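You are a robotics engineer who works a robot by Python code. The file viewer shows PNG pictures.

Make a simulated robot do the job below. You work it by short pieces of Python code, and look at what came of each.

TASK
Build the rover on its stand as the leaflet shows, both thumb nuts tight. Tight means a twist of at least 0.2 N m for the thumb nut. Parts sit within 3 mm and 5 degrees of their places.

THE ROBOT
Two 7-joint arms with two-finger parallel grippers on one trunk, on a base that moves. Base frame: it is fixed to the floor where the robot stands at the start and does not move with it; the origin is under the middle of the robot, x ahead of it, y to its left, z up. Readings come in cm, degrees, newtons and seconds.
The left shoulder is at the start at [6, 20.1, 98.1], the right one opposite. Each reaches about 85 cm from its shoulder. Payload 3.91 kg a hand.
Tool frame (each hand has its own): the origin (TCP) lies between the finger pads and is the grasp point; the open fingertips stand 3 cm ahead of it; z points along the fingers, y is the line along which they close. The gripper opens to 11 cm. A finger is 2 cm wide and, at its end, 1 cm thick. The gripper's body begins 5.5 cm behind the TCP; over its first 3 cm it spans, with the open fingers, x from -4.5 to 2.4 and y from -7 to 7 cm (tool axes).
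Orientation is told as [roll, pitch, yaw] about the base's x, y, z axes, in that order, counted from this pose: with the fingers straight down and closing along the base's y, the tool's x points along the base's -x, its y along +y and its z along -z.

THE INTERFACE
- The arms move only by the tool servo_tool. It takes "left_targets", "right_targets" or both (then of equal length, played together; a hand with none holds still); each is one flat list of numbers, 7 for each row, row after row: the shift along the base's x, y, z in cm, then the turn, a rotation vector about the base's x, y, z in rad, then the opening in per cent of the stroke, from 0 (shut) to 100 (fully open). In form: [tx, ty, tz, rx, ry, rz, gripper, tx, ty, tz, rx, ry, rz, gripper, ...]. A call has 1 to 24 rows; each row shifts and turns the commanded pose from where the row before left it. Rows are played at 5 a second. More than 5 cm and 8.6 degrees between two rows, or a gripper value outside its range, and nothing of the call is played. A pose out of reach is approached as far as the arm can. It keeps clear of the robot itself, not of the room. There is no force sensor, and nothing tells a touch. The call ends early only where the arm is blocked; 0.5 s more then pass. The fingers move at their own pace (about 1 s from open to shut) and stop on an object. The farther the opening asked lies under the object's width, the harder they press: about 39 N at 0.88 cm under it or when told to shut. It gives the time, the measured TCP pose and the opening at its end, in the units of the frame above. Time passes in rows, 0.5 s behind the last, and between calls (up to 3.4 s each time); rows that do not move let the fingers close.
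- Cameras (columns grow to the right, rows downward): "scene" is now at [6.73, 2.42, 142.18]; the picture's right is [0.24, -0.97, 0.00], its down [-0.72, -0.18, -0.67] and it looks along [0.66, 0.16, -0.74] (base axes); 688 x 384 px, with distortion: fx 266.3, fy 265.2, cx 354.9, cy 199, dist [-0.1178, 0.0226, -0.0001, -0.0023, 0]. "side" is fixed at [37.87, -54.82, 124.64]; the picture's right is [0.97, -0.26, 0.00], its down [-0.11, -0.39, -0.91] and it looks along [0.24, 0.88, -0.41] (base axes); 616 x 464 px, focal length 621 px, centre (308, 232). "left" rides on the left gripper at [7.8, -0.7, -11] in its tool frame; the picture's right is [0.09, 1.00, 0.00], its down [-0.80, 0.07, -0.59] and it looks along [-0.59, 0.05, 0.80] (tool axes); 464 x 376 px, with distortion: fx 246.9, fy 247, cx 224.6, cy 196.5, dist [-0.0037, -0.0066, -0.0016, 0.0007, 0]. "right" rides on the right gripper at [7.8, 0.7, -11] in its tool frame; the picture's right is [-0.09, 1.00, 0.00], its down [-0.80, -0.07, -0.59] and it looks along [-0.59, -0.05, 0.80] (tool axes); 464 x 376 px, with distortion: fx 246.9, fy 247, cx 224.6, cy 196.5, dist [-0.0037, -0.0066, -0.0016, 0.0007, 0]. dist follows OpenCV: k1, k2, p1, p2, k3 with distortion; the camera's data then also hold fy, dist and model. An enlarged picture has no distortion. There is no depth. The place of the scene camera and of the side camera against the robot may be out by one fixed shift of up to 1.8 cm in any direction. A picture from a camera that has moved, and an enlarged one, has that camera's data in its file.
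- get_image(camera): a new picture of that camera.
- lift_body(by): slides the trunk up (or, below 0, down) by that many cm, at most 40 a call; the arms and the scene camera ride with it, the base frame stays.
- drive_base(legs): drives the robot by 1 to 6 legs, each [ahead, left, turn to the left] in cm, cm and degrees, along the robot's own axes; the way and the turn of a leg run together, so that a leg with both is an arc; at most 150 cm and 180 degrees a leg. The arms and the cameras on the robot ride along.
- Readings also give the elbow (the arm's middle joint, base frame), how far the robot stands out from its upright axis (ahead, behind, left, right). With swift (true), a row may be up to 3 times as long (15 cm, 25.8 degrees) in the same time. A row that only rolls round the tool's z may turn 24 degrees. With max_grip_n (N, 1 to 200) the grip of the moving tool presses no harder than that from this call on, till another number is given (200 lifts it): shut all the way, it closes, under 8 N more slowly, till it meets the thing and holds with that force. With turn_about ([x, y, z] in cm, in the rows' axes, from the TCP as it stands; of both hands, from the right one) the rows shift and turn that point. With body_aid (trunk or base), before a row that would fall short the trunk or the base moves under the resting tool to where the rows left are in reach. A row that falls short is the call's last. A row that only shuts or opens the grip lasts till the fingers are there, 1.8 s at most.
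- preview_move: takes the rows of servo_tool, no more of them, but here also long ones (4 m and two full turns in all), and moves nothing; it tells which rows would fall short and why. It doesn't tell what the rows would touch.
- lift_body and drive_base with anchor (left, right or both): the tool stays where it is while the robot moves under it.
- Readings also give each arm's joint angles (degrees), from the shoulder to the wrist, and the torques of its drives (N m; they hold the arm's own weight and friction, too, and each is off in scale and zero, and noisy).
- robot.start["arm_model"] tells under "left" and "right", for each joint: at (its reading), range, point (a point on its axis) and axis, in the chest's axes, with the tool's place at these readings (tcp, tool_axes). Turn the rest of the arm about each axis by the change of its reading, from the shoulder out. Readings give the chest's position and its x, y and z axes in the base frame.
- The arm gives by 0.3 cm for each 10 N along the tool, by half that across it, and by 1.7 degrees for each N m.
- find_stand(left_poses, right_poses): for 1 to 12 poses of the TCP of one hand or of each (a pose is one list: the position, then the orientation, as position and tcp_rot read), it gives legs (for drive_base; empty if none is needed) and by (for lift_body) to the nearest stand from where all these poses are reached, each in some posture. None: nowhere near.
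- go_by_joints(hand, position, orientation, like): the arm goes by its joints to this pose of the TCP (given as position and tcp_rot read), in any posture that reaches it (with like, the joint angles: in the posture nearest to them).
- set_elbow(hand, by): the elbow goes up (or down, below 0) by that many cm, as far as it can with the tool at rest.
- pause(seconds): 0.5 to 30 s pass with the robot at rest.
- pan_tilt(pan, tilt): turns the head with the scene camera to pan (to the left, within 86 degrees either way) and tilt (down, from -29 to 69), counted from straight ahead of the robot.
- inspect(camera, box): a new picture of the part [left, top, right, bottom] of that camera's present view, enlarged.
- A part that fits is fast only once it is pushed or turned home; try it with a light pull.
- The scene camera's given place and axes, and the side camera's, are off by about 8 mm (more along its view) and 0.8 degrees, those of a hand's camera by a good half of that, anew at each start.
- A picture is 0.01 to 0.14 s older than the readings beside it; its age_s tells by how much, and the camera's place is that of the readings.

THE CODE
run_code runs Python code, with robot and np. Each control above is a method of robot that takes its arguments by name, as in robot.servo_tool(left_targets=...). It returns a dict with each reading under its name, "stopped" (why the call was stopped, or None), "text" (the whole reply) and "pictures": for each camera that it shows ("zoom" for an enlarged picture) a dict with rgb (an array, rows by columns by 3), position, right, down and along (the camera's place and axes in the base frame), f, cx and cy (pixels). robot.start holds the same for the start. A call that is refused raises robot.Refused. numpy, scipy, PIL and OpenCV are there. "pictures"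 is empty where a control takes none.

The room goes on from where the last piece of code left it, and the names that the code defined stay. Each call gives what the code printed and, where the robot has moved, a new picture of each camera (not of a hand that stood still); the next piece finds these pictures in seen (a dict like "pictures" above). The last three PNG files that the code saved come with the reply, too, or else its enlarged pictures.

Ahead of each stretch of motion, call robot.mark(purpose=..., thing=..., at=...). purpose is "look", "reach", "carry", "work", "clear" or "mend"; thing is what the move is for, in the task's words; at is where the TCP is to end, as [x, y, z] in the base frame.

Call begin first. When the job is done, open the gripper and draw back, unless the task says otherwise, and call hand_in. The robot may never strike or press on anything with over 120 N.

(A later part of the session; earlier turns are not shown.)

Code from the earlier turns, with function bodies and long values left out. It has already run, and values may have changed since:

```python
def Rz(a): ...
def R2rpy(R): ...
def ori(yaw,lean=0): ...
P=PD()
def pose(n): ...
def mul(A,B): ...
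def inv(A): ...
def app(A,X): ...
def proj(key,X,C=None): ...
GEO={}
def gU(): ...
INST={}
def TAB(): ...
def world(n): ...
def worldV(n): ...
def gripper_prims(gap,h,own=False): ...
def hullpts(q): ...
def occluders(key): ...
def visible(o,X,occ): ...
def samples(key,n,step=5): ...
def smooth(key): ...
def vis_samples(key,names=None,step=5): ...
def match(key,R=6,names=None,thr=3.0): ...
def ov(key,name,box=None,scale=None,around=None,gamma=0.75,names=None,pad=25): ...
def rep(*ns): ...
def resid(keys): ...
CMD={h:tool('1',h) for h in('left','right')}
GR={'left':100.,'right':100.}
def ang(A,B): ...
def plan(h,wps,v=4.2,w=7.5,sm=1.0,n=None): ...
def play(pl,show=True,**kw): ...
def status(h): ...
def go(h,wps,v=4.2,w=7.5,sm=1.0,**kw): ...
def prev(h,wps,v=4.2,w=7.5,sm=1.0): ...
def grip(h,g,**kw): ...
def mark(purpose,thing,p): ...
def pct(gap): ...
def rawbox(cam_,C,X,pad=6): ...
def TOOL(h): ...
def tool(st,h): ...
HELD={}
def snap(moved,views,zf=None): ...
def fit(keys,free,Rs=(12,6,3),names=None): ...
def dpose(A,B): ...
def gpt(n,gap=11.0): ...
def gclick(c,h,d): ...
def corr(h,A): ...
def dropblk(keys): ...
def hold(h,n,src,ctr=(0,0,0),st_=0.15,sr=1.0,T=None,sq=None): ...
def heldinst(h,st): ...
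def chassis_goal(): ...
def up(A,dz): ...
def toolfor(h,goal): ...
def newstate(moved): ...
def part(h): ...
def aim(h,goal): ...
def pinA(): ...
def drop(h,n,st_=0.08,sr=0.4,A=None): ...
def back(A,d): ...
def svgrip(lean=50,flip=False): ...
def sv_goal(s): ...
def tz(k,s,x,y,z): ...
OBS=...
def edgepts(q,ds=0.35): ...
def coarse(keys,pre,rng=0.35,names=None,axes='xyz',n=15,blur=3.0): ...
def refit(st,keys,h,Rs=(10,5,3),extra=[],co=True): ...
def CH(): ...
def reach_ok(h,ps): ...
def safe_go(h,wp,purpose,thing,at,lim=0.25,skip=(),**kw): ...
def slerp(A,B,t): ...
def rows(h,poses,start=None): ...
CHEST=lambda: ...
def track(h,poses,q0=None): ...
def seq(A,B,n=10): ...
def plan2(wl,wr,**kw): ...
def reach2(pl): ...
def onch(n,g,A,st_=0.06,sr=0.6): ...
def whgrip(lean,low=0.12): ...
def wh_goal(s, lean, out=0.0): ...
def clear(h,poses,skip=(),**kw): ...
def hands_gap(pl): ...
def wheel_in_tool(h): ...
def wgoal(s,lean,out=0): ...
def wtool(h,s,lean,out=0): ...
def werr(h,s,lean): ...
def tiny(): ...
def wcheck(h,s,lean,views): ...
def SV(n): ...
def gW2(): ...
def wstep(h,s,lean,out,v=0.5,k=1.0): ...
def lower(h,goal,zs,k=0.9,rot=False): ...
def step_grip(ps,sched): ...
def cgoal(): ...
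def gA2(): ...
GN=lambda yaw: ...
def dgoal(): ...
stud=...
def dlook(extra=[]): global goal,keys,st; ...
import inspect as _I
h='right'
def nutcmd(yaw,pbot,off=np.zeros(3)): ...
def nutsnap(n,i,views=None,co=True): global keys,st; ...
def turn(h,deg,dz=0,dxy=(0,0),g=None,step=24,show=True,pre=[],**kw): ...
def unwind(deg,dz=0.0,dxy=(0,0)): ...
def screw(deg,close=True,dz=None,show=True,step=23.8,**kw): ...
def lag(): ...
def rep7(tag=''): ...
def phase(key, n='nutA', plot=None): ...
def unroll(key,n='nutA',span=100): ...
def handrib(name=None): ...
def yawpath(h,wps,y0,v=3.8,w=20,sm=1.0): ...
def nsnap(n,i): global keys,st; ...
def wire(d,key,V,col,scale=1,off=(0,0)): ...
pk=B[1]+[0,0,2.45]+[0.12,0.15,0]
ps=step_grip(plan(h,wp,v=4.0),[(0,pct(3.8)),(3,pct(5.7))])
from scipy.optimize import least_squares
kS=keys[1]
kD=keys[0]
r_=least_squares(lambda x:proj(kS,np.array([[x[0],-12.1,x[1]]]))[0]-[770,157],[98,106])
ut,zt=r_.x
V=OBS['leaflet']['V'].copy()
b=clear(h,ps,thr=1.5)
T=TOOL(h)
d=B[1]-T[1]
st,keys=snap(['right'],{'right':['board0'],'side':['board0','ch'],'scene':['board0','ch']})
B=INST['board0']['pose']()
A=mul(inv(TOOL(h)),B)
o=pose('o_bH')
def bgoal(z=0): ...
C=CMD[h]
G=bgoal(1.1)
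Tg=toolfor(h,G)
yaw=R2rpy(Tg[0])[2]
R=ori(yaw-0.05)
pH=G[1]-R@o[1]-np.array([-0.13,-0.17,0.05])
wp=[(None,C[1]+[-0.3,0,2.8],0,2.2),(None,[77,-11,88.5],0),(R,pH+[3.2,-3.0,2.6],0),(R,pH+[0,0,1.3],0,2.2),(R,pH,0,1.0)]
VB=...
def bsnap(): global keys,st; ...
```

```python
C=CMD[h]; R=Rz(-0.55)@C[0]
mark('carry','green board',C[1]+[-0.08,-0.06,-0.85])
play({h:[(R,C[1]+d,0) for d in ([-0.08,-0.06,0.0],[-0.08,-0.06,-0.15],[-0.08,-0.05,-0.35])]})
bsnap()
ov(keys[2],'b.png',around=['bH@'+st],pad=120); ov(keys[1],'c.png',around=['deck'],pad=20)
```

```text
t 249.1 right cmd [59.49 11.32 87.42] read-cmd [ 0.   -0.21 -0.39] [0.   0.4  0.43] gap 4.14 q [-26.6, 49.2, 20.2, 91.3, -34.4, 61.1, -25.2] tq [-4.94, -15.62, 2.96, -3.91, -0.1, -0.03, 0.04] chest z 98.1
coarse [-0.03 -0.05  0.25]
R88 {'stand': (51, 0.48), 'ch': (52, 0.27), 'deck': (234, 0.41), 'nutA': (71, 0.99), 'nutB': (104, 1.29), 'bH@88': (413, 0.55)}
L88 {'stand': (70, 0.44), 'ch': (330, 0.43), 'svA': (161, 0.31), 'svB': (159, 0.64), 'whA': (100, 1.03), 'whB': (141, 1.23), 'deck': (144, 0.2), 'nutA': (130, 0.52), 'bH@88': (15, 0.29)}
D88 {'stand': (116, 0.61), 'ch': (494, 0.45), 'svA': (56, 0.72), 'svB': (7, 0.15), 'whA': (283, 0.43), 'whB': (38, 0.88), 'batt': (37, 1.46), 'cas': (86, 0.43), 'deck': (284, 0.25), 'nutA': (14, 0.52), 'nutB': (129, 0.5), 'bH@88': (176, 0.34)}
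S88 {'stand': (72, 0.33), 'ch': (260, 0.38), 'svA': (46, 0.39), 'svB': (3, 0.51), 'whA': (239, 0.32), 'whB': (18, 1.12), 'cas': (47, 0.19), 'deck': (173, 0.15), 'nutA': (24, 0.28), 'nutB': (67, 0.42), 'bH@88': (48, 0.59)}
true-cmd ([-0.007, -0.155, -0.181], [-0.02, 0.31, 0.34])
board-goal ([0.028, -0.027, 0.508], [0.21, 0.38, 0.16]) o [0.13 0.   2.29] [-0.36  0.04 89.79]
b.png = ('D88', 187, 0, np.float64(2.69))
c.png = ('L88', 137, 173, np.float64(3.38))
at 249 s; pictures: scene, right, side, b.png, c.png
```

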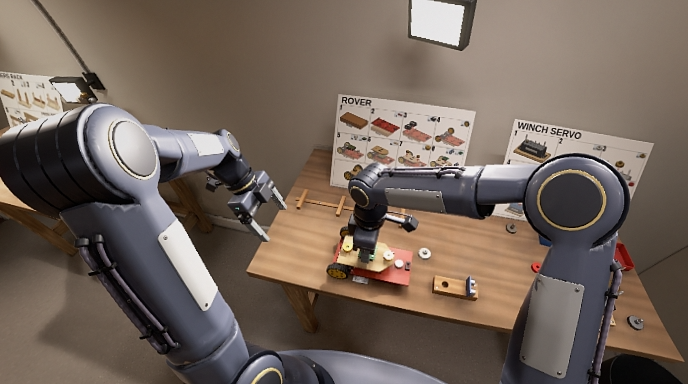

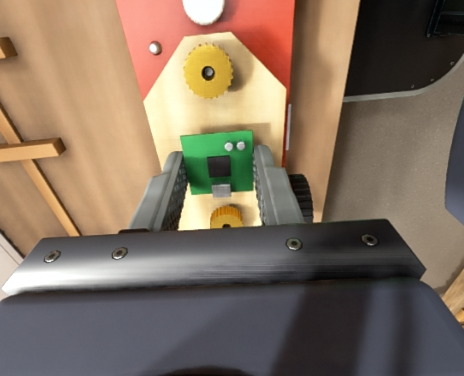

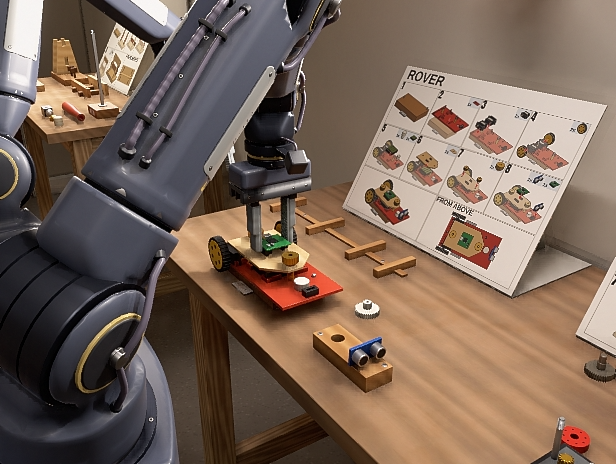

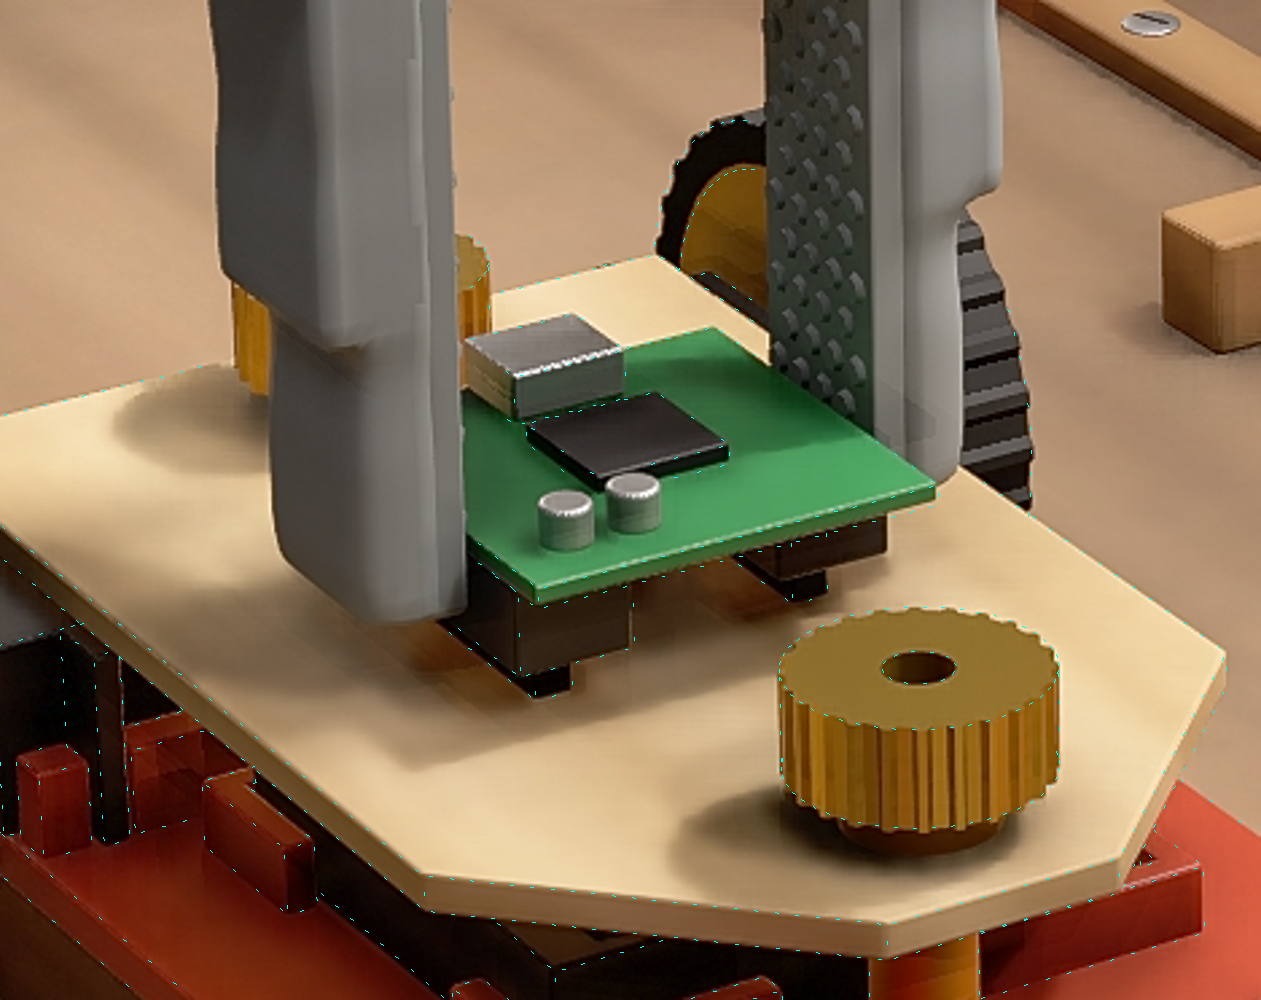

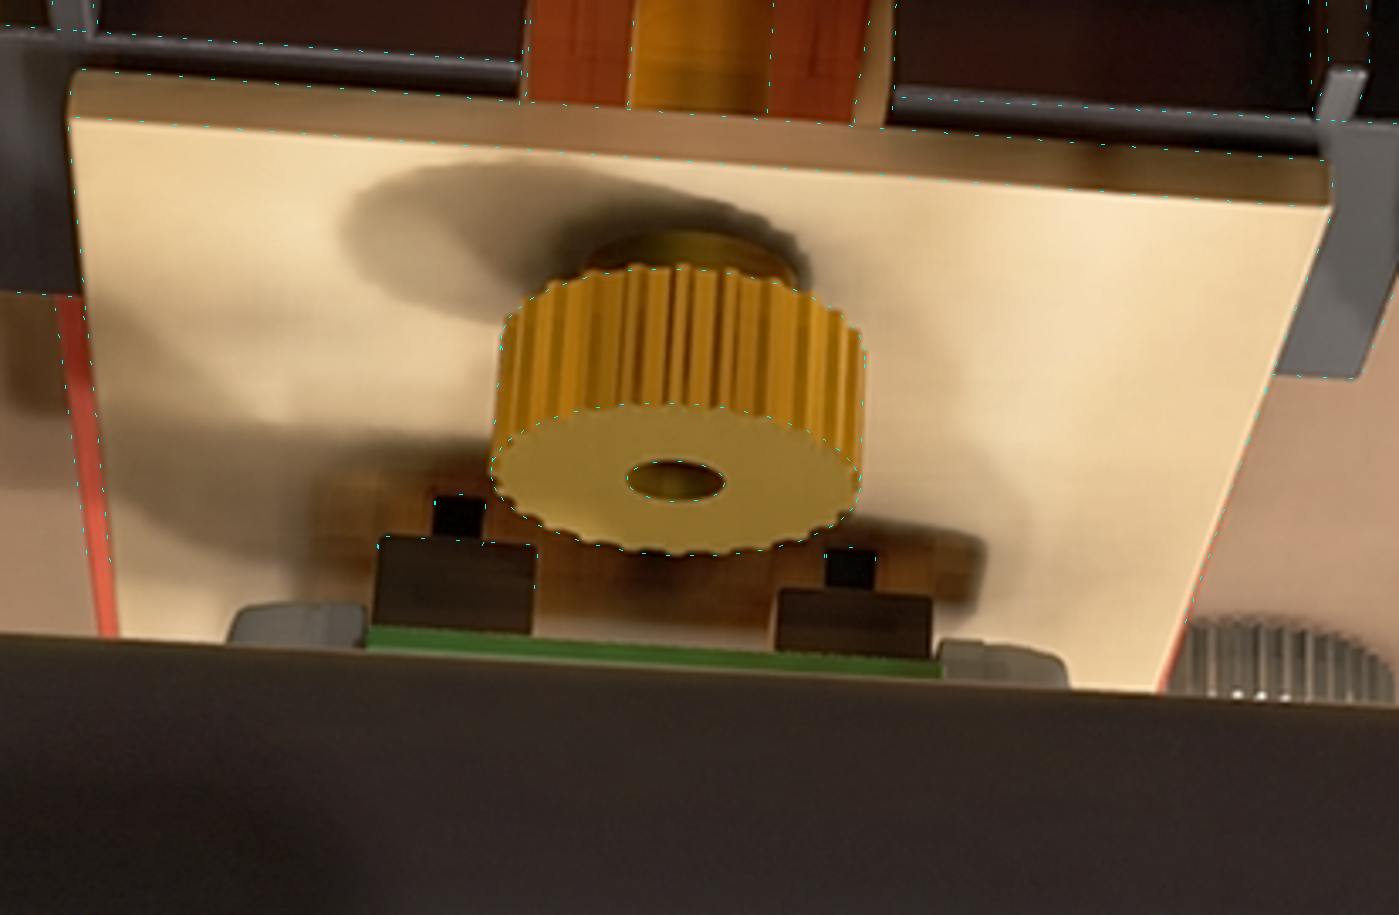

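```python
C=CMD[h]; Z0=C[1][2]-0.508
mark('work','green board',C[1]+[0,0,-1.0])
play({h:[(C[0],C[1]+d,0) for d in ([-0.01,0.02,-0.3],[-0.01,0.03,-0.55],[-0.01,0.04,-0.8],[-0.01,0.04,-1.0])]})
bsnap()
ov(keys[2],'b.png',around=['bH@'+st],pad=120); ov(keys[1],'c.png',around=['deck'],pad=20)
```

```text
t 250.1 right cmd [59.48 11.36 86.42] read-cmd [-0.   -0.22  0.23] [0.1  0.2  0.23] gap 4.14 q [-26.6, 49.6, 20.0, 91.5, -34.8, 60.4, -25.0] tq [-4.13, -8.57, 1.7, -1.12, 0.2, -0.4, 0.08] chest z 98.13
coarse [-0.05 -0.03  0.05]
R89 {'stand': (51, 0.59), 'ch': (45, 0.29), 'deck': (233, 0.39), 'nutA': (55, 0.83), 'nutB': (110, 1.24), 'bH@89': (413, 0.47)}
L89 {'stand': (70, 0.44), 'ch': (329, 0.45), 'svA': (161, 0.36), 'svB': (159, 0.73), 'whA': (101, 1.01), 'whB': (146, 1.25), 'deck': (131, 0.21), 'nutA': (130, 0.46), 'bH@89': (49, 0.2)}
D89 {'stand': (112, 0.67), 'ch': (497, 0.44), 'svA': (59, 0.65), 'svB': (7, 0.05), 'whA': (285, 0.41), 'whB': (35, 0.96), 'batt': (37, 1.44), 'cas': (86, 0.46), 'deck': (261, 0.24), 'nutA': (24, 0.42), 'nutB': (129, 0.5), 'bH@89': (178, 0.36)}
S89 {'stand': (73, 0.34), 'ch': (260, 0.4), 'svA': (45, 0.44), 'whA': (241, 0.32), 'whB': (20, 0.66), 'cas': (47, 0.21), 'deck': (172, 0.16), 'nutA': (11, 0.49), 'nutB': (67, 0.45), 'bH@89': (47, 0.82)}
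true-cmd ([-0.029, -0.18, 0.363], [0.06, 0.11, 0.29])
board-goal ([0.004, -0.005, 0.052], [0.23, 0.22, 0.12]) o [0.13 0.   2.29] [-0.29  0.1  89.79]
b.png = ('D89', 187, 13, np.float64(2.66))
c.png = ('L89', 138, 172, np.float64(3.38))
at 250 s; pictures: scene, right, side, b.png, c.png
```

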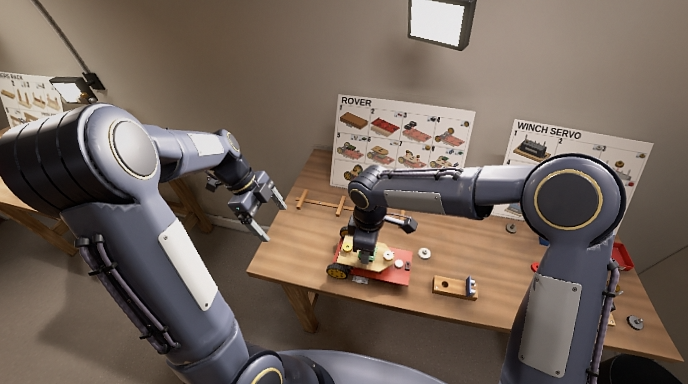

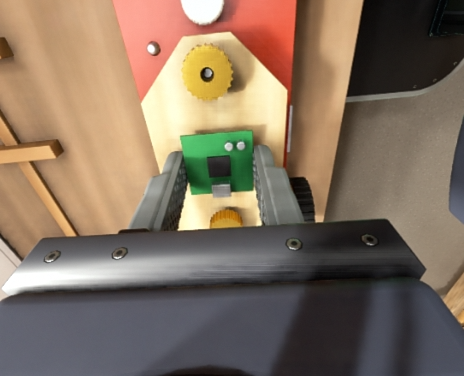

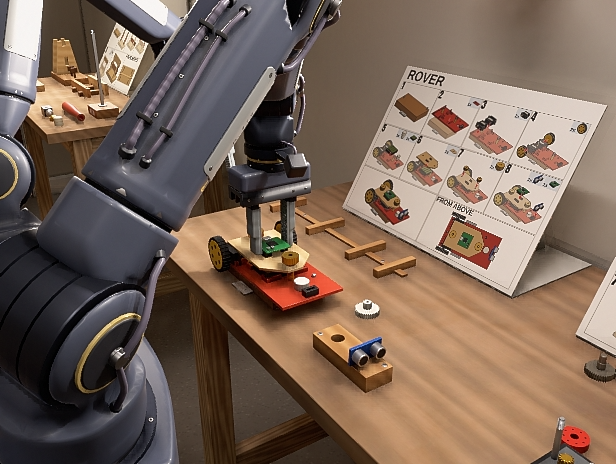

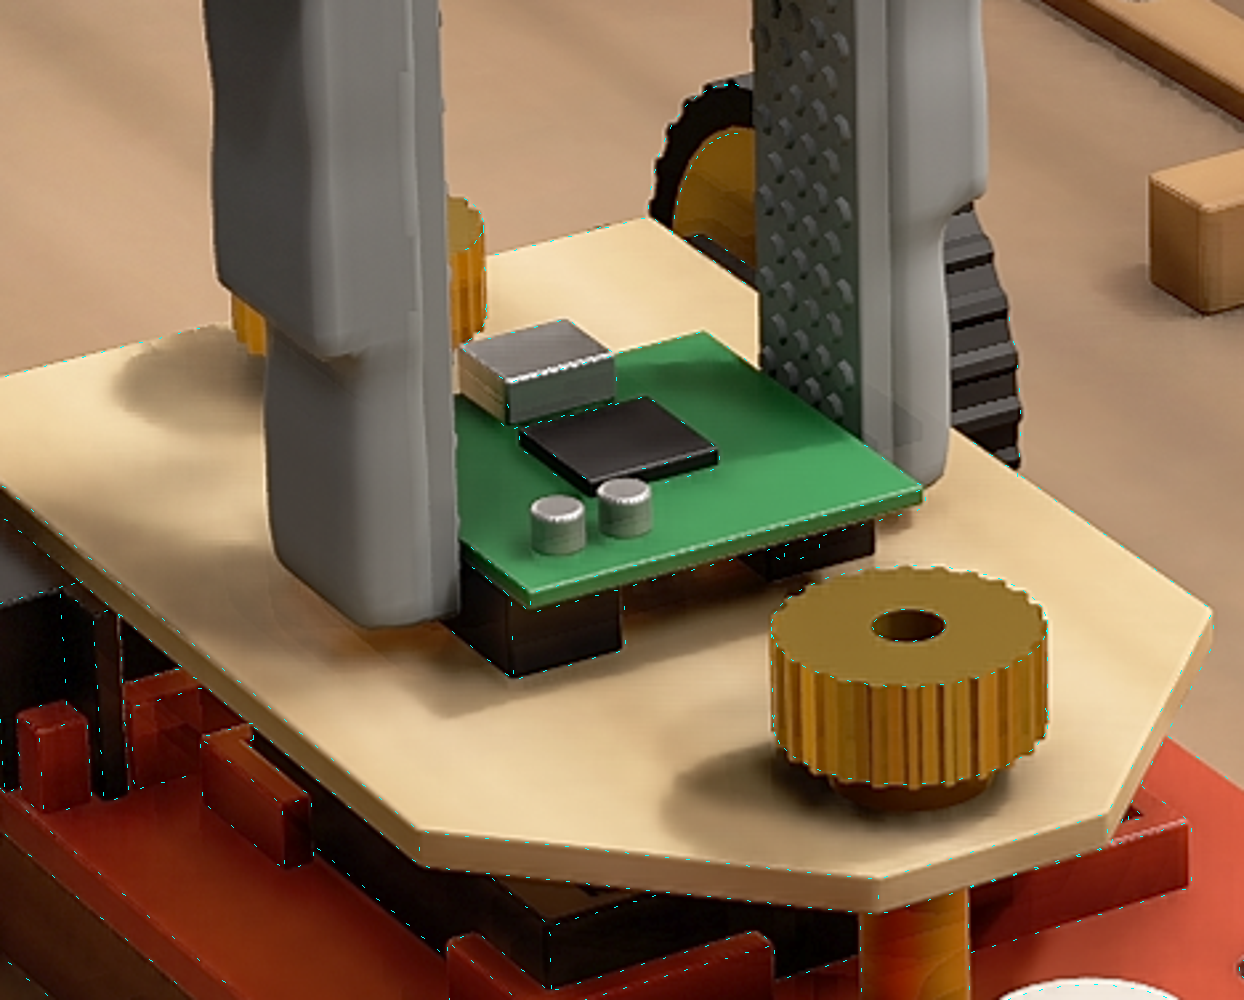

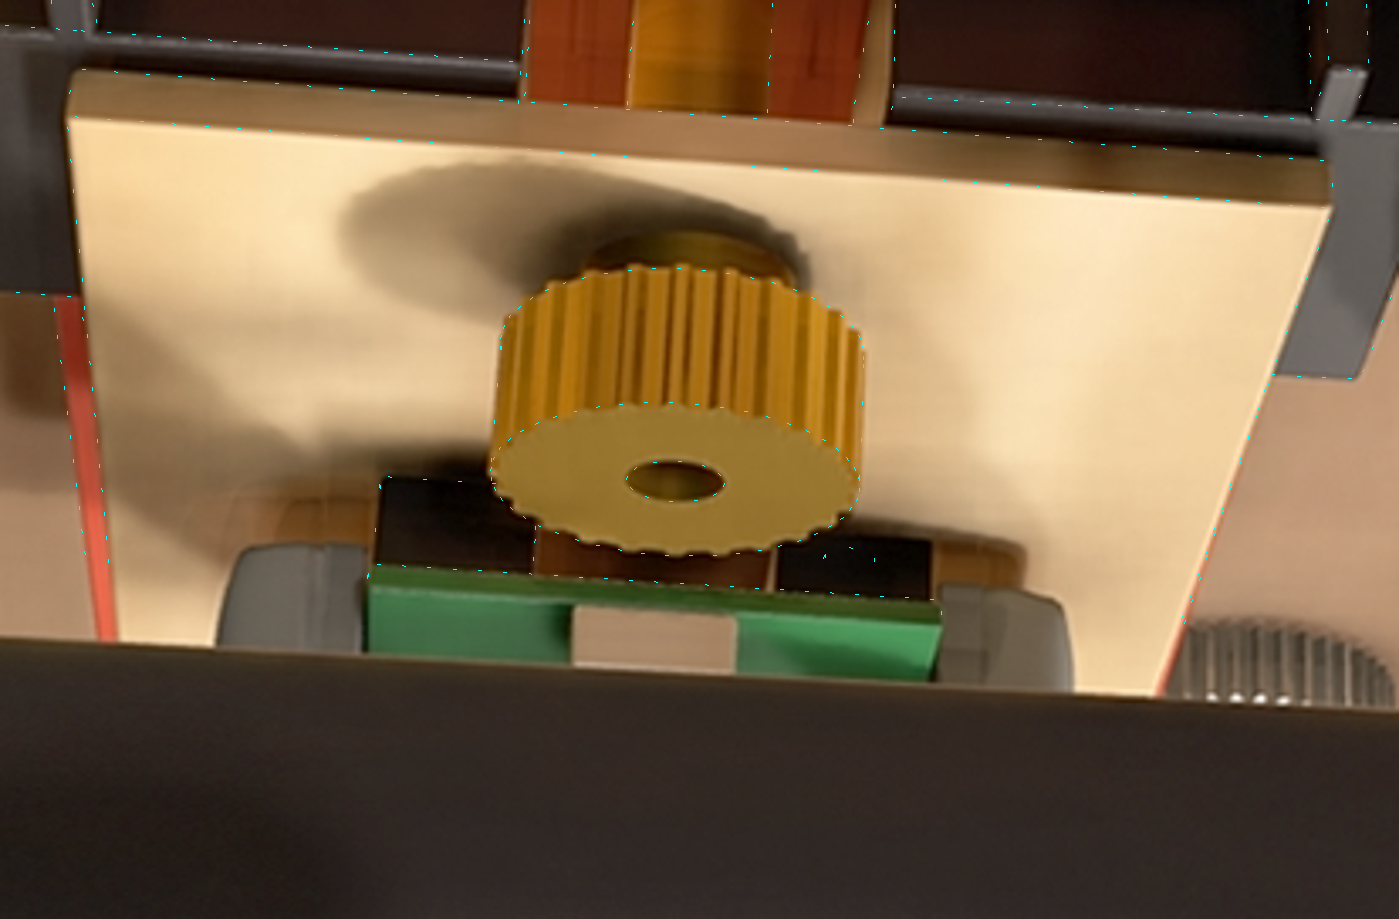

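```python
C=CMD[h]
mark('work','green board',C[1]+[0,0,0.8])
play({h:[(C[0],C[1]+d,0) for d in ([0,-0.02,0.4],[0,-0.04,0.78])]})
bsnap(); print('ch',CH()[1],R2rpy(CH()[0]))
ov(keys[2],'b.png',around=['ch'],pad=20); ov(keys[1],'c.png',around=['deck'],pad=20)
```

```text
t 250.7 right cmd [59.48 11.32 87.2 ] read-cmd [ 0.   -0.2  -0.54] [0.1  0.3  0.33] gap 4.14 q [-26.6, 49.4, 20.0, 91.6, -34.6, 60.5, -25.2] tq [-4.26, -16.23, 3.28, -4.48, -0.04, 0.14, -0.06] chest z 98.07
coarse [-0.05  0.03  0.07]
R90 {'stand': (51, 0.48), 'ch': (44, 0.24), 'deck': (233, 0.38), 'nutA': (58, 0.93), 'nutB': (106, 1.33), 'bH@90': (413, 0.52)}
L90 {'stand': (71, 0.51), 'ch': (330, 0.42), 'svA': (162, 0.32), 'svB': (156, 0.72), 'whA': (101, 1.11), 'whB': (139, 1.08), 'deck': (129, 0.18), 'nutA': (130, 0.42), 'bH@90': (45, 0.23)}
D90 {'stand': (114, 0.7), 'ch': (493, 0.42), 'svA': (58, 0.78), 'svB': (7, 0.27), 'whA': (284, 0.44), 'whB': (35, 1.0), 'batt': (36, 1.44), 'cas': (86, 0.41), 'deck': (259, 0.22), 'nutA': (23, 0.45), 'nutB': (129, 0.53), 'bH@90': (177, 0.35)}
S90 {'stand': (70, 0.26), 'ch': (260, 0.38), 'svA': (46, 0.34), 'whA': (240, 0.33), 'whB': (21, 0.63), 'cas': (47, 0.22), 'deck': (172, 0.13), 'nutA': (11, 0.31), 'nutB': (67, 0.49), 'bH@90': (47, 0.8)}
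true-cmd ([-0.025, -0.14, -0.416], [0.08, 0.2, 0.34])
board-goal ([0.006, -0.004, 0.053], [0.31, 0.33, 0.16]) o [0.13 0.   2.29] [-0.35  0.11 89.77]
ch [59.48  9.62 80.94] [ 179.93   -0.05 -179.54]
b.png = ('D90', 81, 96, np.float64(1.78))
c.png = ('L90', 135, 176, np.float64(3.38))
at 251 s; pictures: scene, side, b.png, c.png
```

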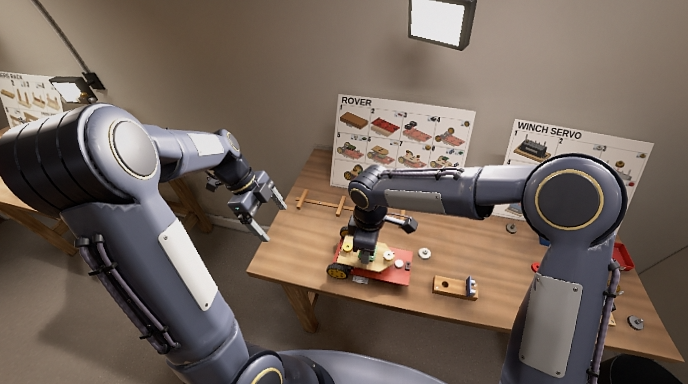

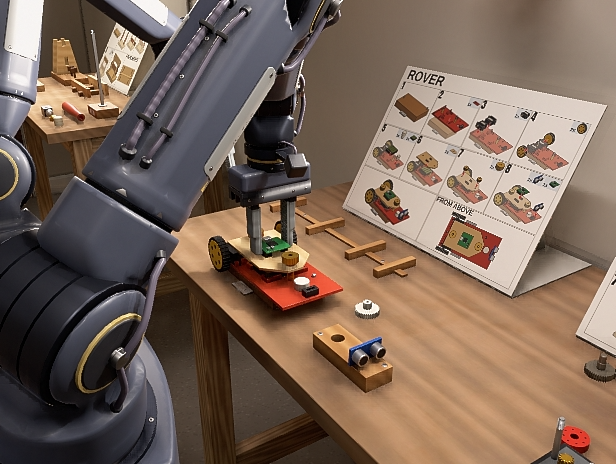

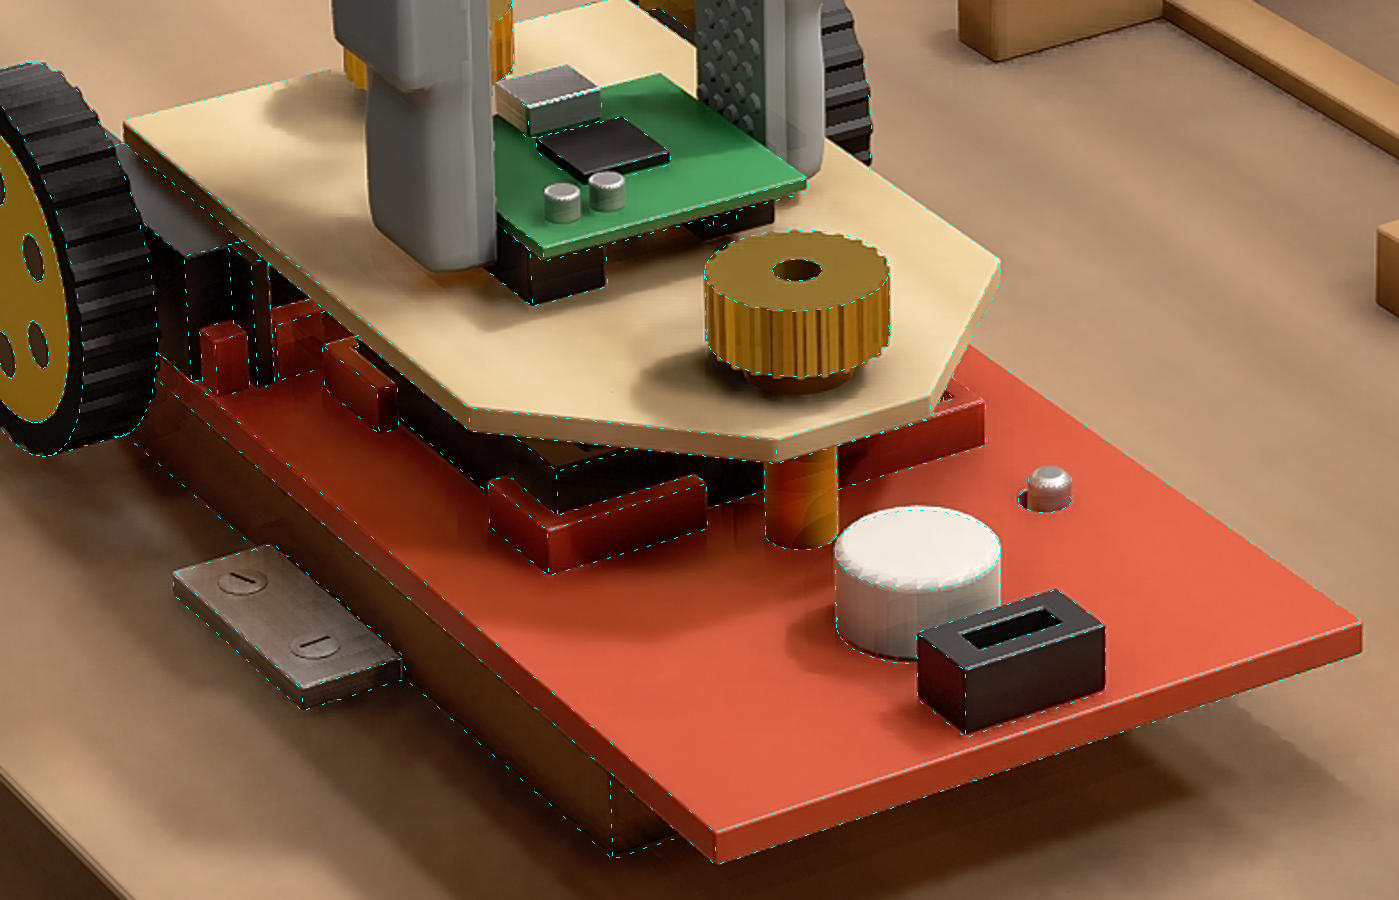

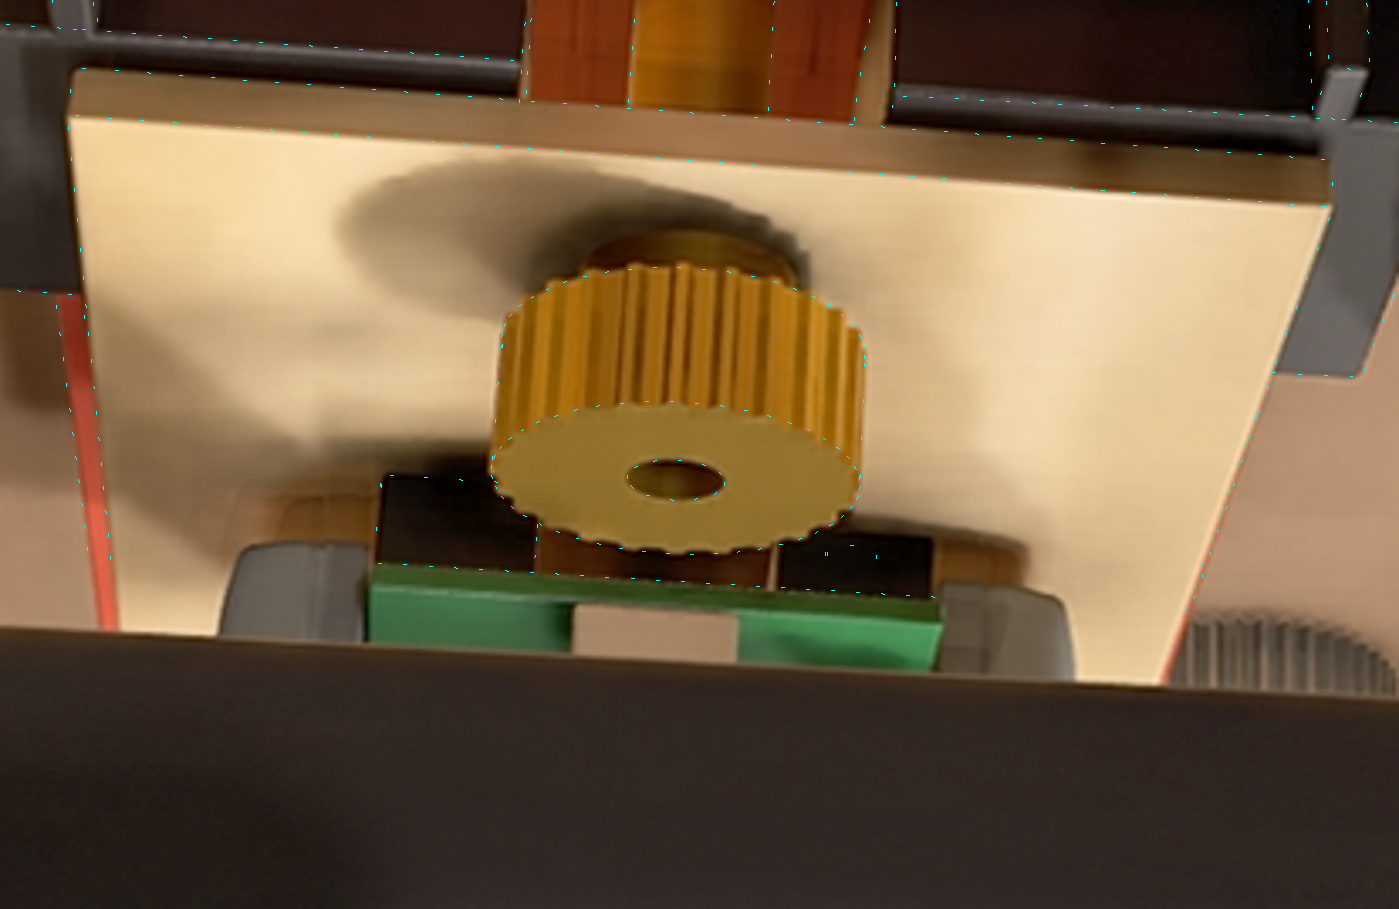

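```python
C=CMD[h]
play({h:[(C[0],C[1]+[0,0,0.2],0)]})
bsnap(); print('ch',CH()[1],R2rpy(CH()[0]))
ov(keys[2],'b.png',around=['ch'],pad=20)
```

```text
t 251.4 right cmd [59.48 11.32 87.4 ] read-cmd [-0.17 -0.08 -0.44] [-0.1   0.5   0.33] gap 4.14 q [-26.7, 49.4, 20.1, 91.4, -34.5, 60.9, -25.2] tq [-5.52, -18.41, 4.36, -5.12, 0.08, 0.01, -0.04] chest z 98.09
coarse [ 0.02 -0.   -0.  ]
R91 {'stand': (44, 0.18), 'ch': (43, 0.29), 'deck': (233, 0.42), 'nutA': (55, 0.95), 'nutB': (107, 1.33), 'bH@91': (413, 0.53)}
L91 {'stand': (67, 0.4), 'ch': (332, 0.43), 'svA': (161, 0.29), 'svB': (159, 0.7), 'whA': (101, 1.16), 'whB': (134, 1.29), 'deck': (128, 0.17), 'nutA': (130, 0.48), 'bH@91': (26, 0.2)}
D91 {'stand': (111, 0.68), 'ch': (499, 0.44), 'svA': (59, 0.7), 'svB': (7, 0.28), 'whA': (285, 0.43), 'whB': (35, 1.06), 'batt': (36, 1.48), 'cas': (86, 0.46), 'deck': (261, 0.22), 'nutA': (23, 0.62), 'nutB': (129, 0.49), 'bH@91': (178, 0.36)}
S91 {'stand': (80, 0.44), 'ch': (261, 0.4), 'svA': (43, 0.42), 'whA': (240, 0.33), 'whB': (18, 0.78), 'cas': (47, 0.27), 'deck': (171, 0.16), 'nutA': (14, 0.33), 'nutB': (67, 0.46), 'bH@91': (47, 0.73)}
true-cmd ([-0.024, -0.136, -0.466], [-0.12, 0.31, 0.38])
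board-goal ([0.004, -0.005, 0.054], [0.24, 0.33, 0.1]) o [0.13 0.   2.29] [-0.31  0.1  89.82]
ch [59.47  9.6  81.09] [-179.89   -0.15 -179.49]
b.png = ('D91', 81, 91, np.float64(1.78))
at 251 s; pictures: scene, side, b.png
```

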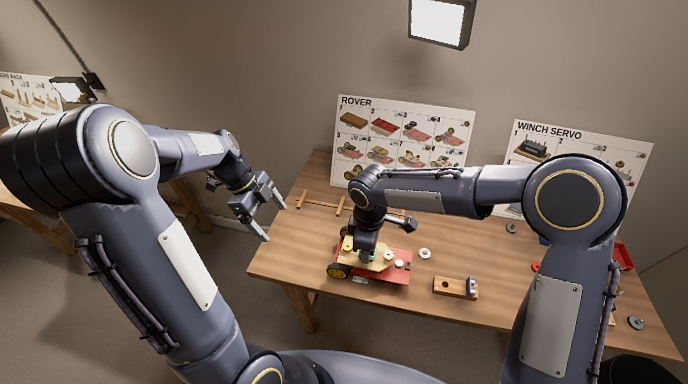

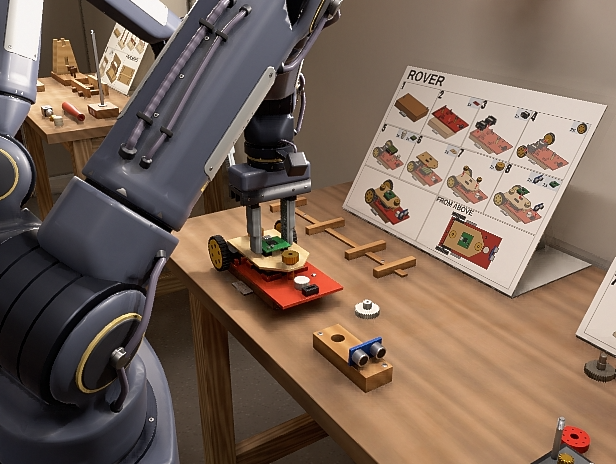

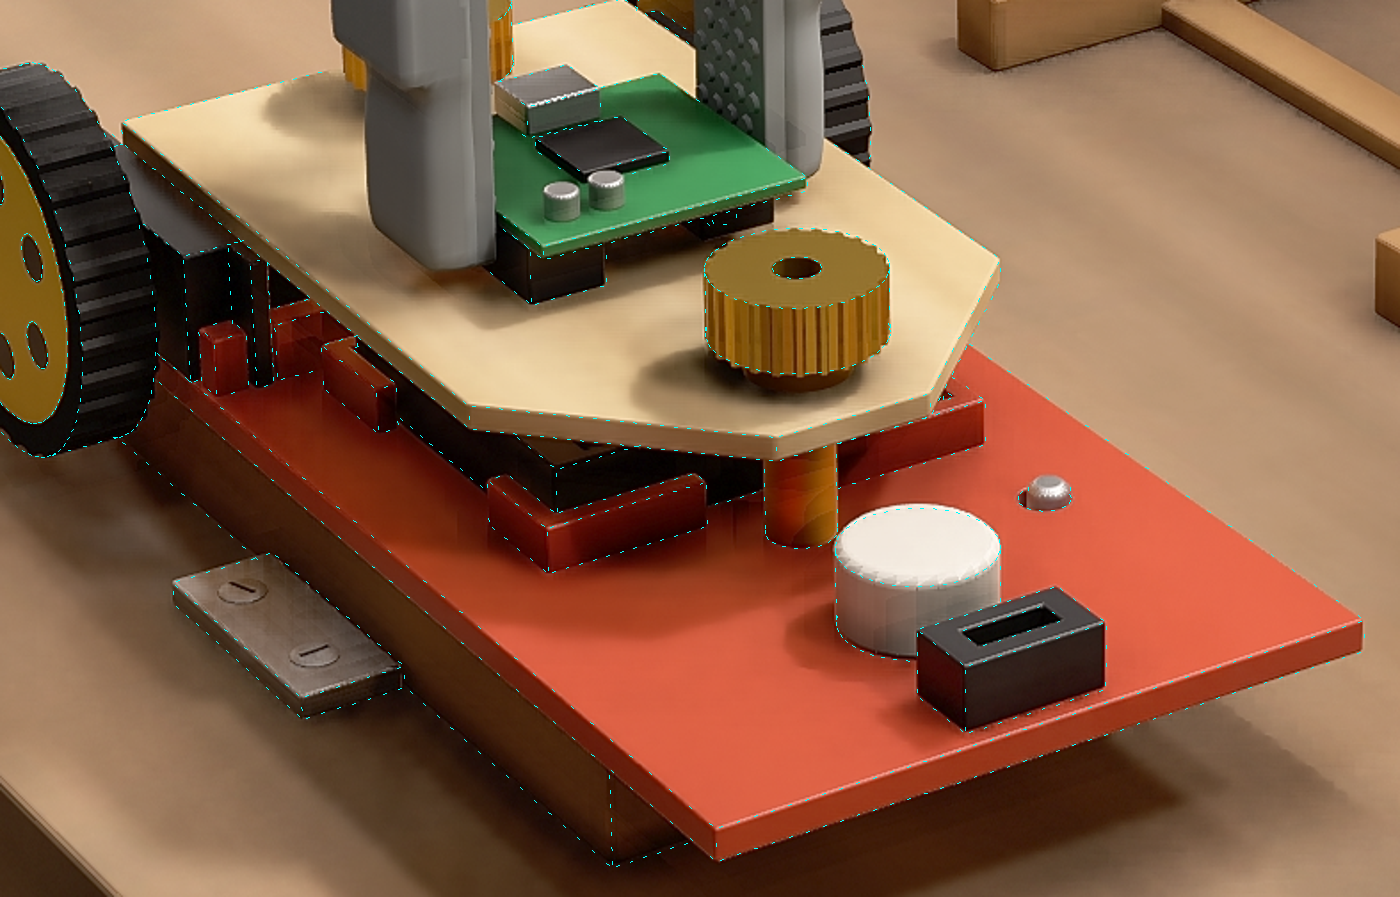

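```python
C=CMD[h]; Bc=mul(inv(CH()),part(h))
mark('clear','green board',C[1]+[0,0,-0.55])
play({h:[(C[0],C[1]+[0,0,-0.3],0),(C[0],C[1]+[0,0,-0.55],0),(C[0],C[1]+[0,0,-0.55],pct(6.0))]})
A=mul(CH(),Bc); del HELD[h]; onch('board','board',A)
st,keys=snap(['right'],{'right':['board','deck'],'left':['ch','whA','whB','deck'],'side':['ch','whA','whB','sen0','block'],'scene':['ch','whA','whB','sen0','block']})
P['o_ch.z']-=0.15
refit(st,keys,h,extra=['o_ch.','o_board.','o_sen0.'])
print('ch',CH()[1],R2rpy(CH()[0]),'board',dpose(INST['board']['pose'](),bgoal()))
S0=INST['sen0']['pose'](); print('sensor',S0[1],S0[0].round(3)); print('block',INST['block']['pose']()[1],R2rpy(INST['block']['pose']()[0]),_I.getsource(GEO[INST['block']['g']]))
ov(keys[2],'a.png',around=['sen0'],pad=80); ov(keys[3],'b.png',around=['sen0'],pad=60)
print({k:round(float(v),3) for k,v in P.items() if k.startswith('dC')})
```

```text
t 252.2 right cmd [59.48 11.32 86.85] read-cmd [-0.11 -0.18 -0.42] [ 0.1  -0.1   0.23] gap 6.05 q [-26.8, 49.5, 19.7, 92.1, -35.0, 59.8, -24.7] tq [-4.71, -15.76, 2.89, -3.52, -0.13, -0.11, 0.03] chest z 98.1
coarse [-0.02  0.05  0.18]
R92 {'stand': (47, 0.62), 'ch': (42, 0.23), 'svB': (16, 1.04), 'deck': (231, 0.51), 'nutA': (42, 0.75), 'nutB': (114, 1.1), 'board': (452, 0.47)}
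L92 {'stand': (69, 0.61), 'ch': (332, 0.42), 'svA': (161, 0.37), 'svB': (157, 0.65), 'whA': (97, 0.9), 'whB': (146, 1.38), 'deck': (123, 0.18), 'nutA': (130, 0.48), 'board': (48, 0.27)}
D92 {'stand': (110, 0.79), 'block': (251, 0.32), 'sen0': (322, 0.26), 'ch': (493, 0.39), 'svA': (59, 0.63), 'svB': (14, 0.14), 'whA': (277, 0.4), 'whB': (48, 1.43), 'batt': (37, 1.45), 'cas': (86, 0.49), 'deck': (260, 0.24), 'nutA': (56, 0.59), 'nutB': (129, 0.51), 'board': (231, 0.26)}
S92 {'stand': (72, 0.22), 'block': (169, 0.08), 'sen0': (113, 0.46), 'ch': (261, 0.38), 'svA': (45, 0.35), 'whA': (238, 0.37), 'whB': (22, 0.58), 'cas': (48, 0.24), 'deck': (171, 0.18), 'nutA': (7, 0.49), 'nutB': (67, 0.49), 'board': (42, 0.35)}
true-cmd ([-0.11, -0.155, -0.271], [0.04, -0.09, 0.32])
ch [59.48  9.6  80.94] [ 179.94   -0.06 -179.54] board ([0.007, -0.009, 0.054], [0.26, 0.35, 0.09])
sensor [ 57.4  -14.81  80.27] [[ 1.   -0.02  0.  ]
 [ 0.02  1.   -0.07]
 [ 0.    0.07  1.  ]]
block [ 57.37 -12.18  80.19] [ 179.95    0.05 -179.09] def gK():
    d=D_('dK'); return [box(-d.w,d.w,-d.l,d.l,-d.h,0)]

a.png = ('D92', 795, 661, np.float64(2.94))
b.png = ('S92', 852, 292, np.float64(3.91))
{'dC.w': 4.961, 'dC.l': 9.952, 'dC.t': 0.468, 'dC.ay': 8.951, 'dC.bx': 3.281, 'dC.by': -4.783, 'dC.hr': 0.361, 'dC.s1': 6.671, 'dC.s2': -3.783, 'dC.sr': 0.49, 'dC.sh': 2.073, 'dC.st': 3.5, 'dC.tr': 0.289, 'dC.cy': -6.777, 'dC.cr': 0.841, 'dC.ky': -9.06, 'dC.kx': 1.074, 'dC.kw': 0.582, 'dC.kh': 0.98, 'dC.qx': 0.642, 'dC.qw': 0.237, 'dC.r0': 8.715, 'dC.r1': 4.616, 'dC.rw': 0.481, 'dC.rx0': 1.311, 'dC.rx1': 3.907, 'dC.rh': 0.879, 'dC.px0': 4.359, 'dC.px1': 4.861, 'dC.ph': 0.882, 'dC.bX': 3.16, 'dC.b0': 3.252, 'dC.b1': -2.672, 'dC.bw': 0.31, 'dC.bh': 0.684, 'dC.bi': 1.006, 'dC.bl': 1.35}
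at 252 s; pictures: scene, right, side, a.png, b.png
```

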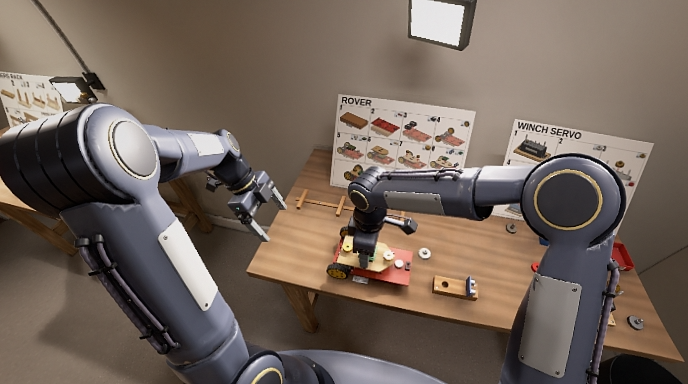

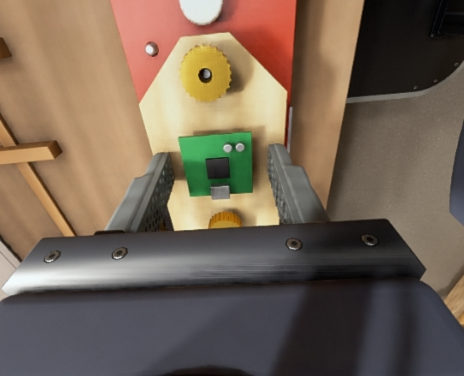

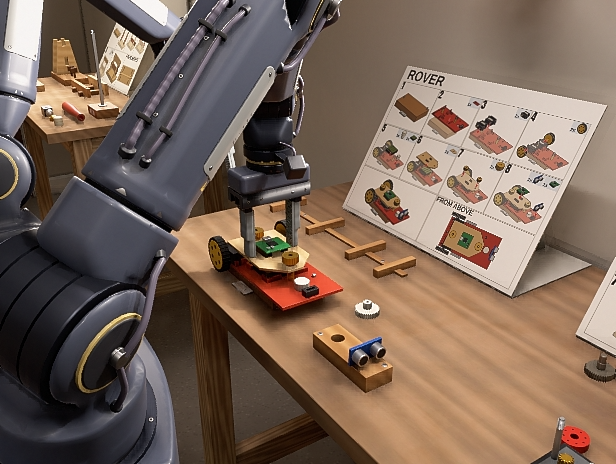

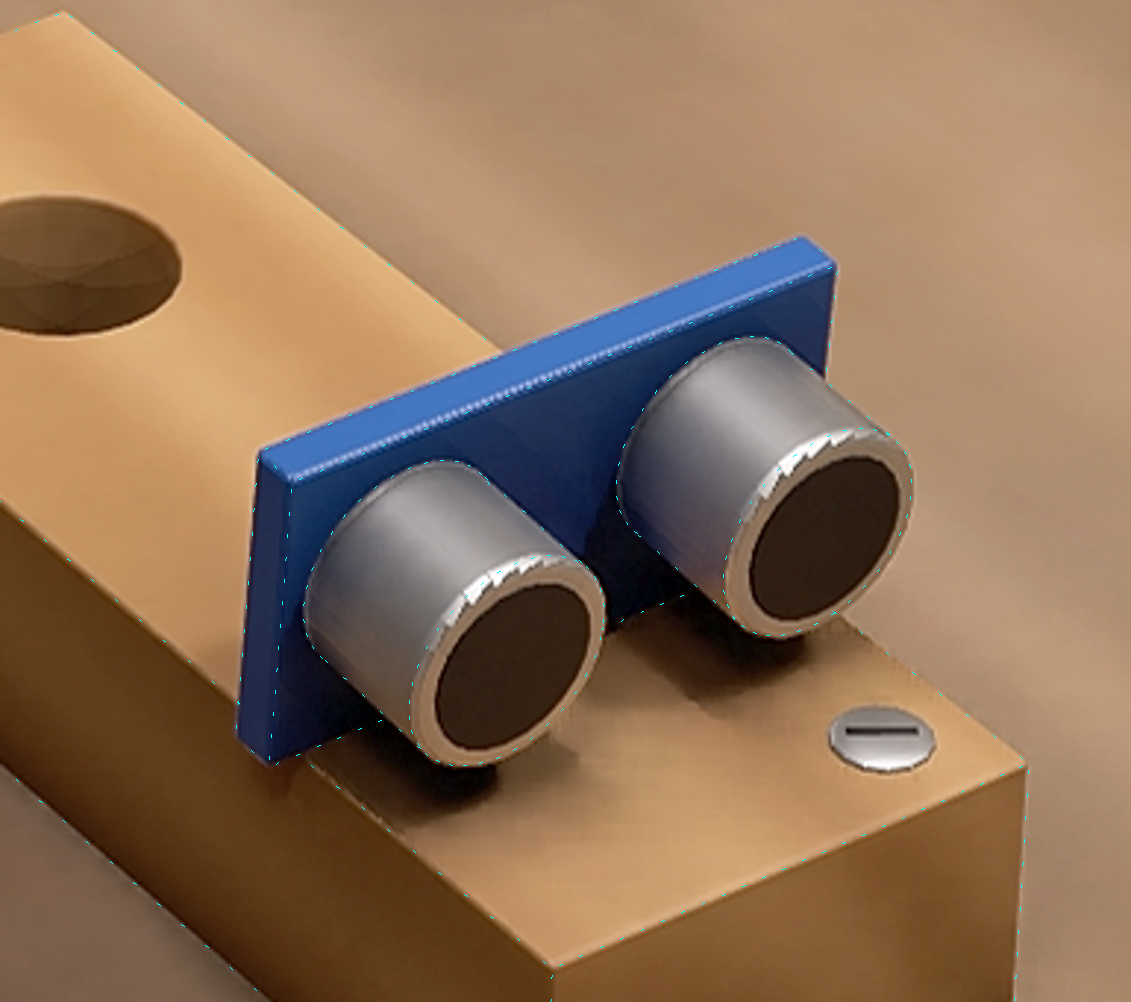

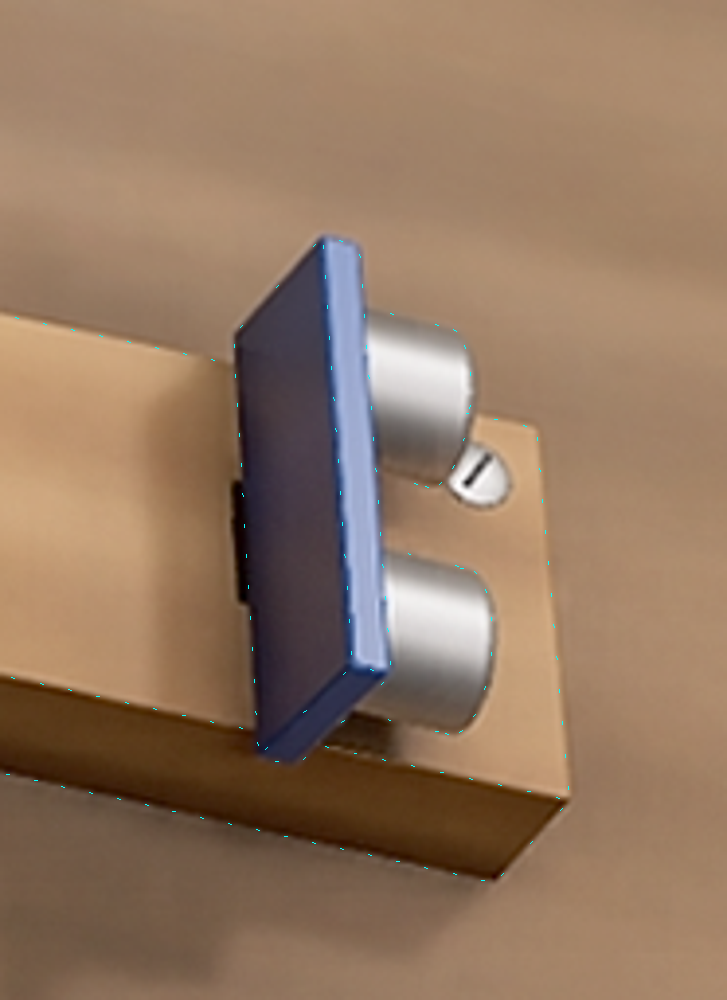

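```python
GS=(ori(90),np.array([0,0,3.4])); PKS=mul(S0,GS); C=CMD[h]
pk=PKS[1]+[0.12,0.1,0.15]; R=PKS[0]; ax=S0[0][:,2]
wp=[(None,C[1]+[0,0,2.8],None,2.2),(None,[58.3,-3,89.6]),(R,pk+ax*3.4+[0,0.3,0]),(R,pk,None,1.6)]
VS={'right':['sen0','block'],'side':['sen0','block','ch'],'scene':['sen0','block','ch'],'left':['ch','whA','whB','deck','board']}
if safe_go(h,wp,'reach','ultrasonic sensor',pk,v=3.8):
    st,keys=snap(['right'],VS)
    refit(st,keys,h,extra=['o_sen0.','o_board.'])
    S0=INST['sen0']['pose'](); print('tool-grasp',dpose(TOOL(h),mul(S0,GS)),'board',dpose(INST['board']['pose'](),bgoal()))
    ov(keys[0],'a.png',around=['sen0'],pad=160); ov(keys[1],'b.png',around=['sen0'],pad=120)
```

```text
13 rows; clearance {('deck', 'tip'): (0.7, 0.5), ('board', 'tip'): (0.86, 0.5), ('sen0', 'tip'): (0.58, 10.5), ('sen0', 'finger'): (0.61, 13.0), ('block', 'tip'): (0.91, 13.0)}
t 255.2 right cmd [ 57.52 -14.95  83.81] read-cmd [ 0.05 -0.2  -0.37] [-0.03  0.22  0.11] gap 6.05 q [10.1, 25.6, 16.8, 119.0, -34.8, 43.6, -58.6] tq [-3.24, -11.87, 2.25, -2.52, -0.1, -0.14, -0.01] chest z 98.02
coarse [-0.07  0.13  0.02]
R93 {'block': (156, 0.5), 'sen0': (418, 0.75)}
D93 {'stand': (123, 0.45), 'block': (205, 0.39), 'sen0': (273, 0.22), 'ch': (358, 0.46), 'svA': (62, 0.7), 'svB': (23, 0.19), 'whA': (185, 0.42), 'whB': (35, 0.64), 'batt': (35, 1.34), 'cas': (68, 0.57), 'deck': (256, 0.21), 'nutA': (98, 0.54), 'nutB': (129, 0.44), 'board': (251, 0.28)}
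S93 {'stand': (83, 0.3), 'block': (122, 0.12), 'sen0': (4, 0.26), 'ch': (267, 0.32), 'svA': (45, 0.45), 'svB': (42, 0.42), 'whA': (243, 0.4), 'whB': (52, 0.41), 'cas': (48, 0.17), 'deck': (220, 0.08), 'nutA': (66, 0.45), 'nutB': (67, 0.49), 'board': (177, 0.47)}
L93 {'stand': (70, 0.6), 'ch': (333, 0.42), 'svA': (164, 0.35), 'svB': (157, 0.62), 'whA': (106, 0.96), 'whB': (150, 1.44), 'deck': (129, 0.23), 'nutA': (130, 0.44), 'board': (49, 0.19)}
true-cmd ([-0.022, -0.053, -0.316], [-0.06, 0.25, 0.13])
tool-grasp ([0.088, 0.053, -0.159], [-0.48, 0.37, 0.23]) board ([-0.0, -0.012, 0.064], [0.12, 0.21, -0.15])
a.png = ('R93', 0, 111, np.float64(1.75))
b.png = ('D93', 690, 537, np.float64(2.38))
at 255 s; pictures: scene, right, side, a.png, b.png
```

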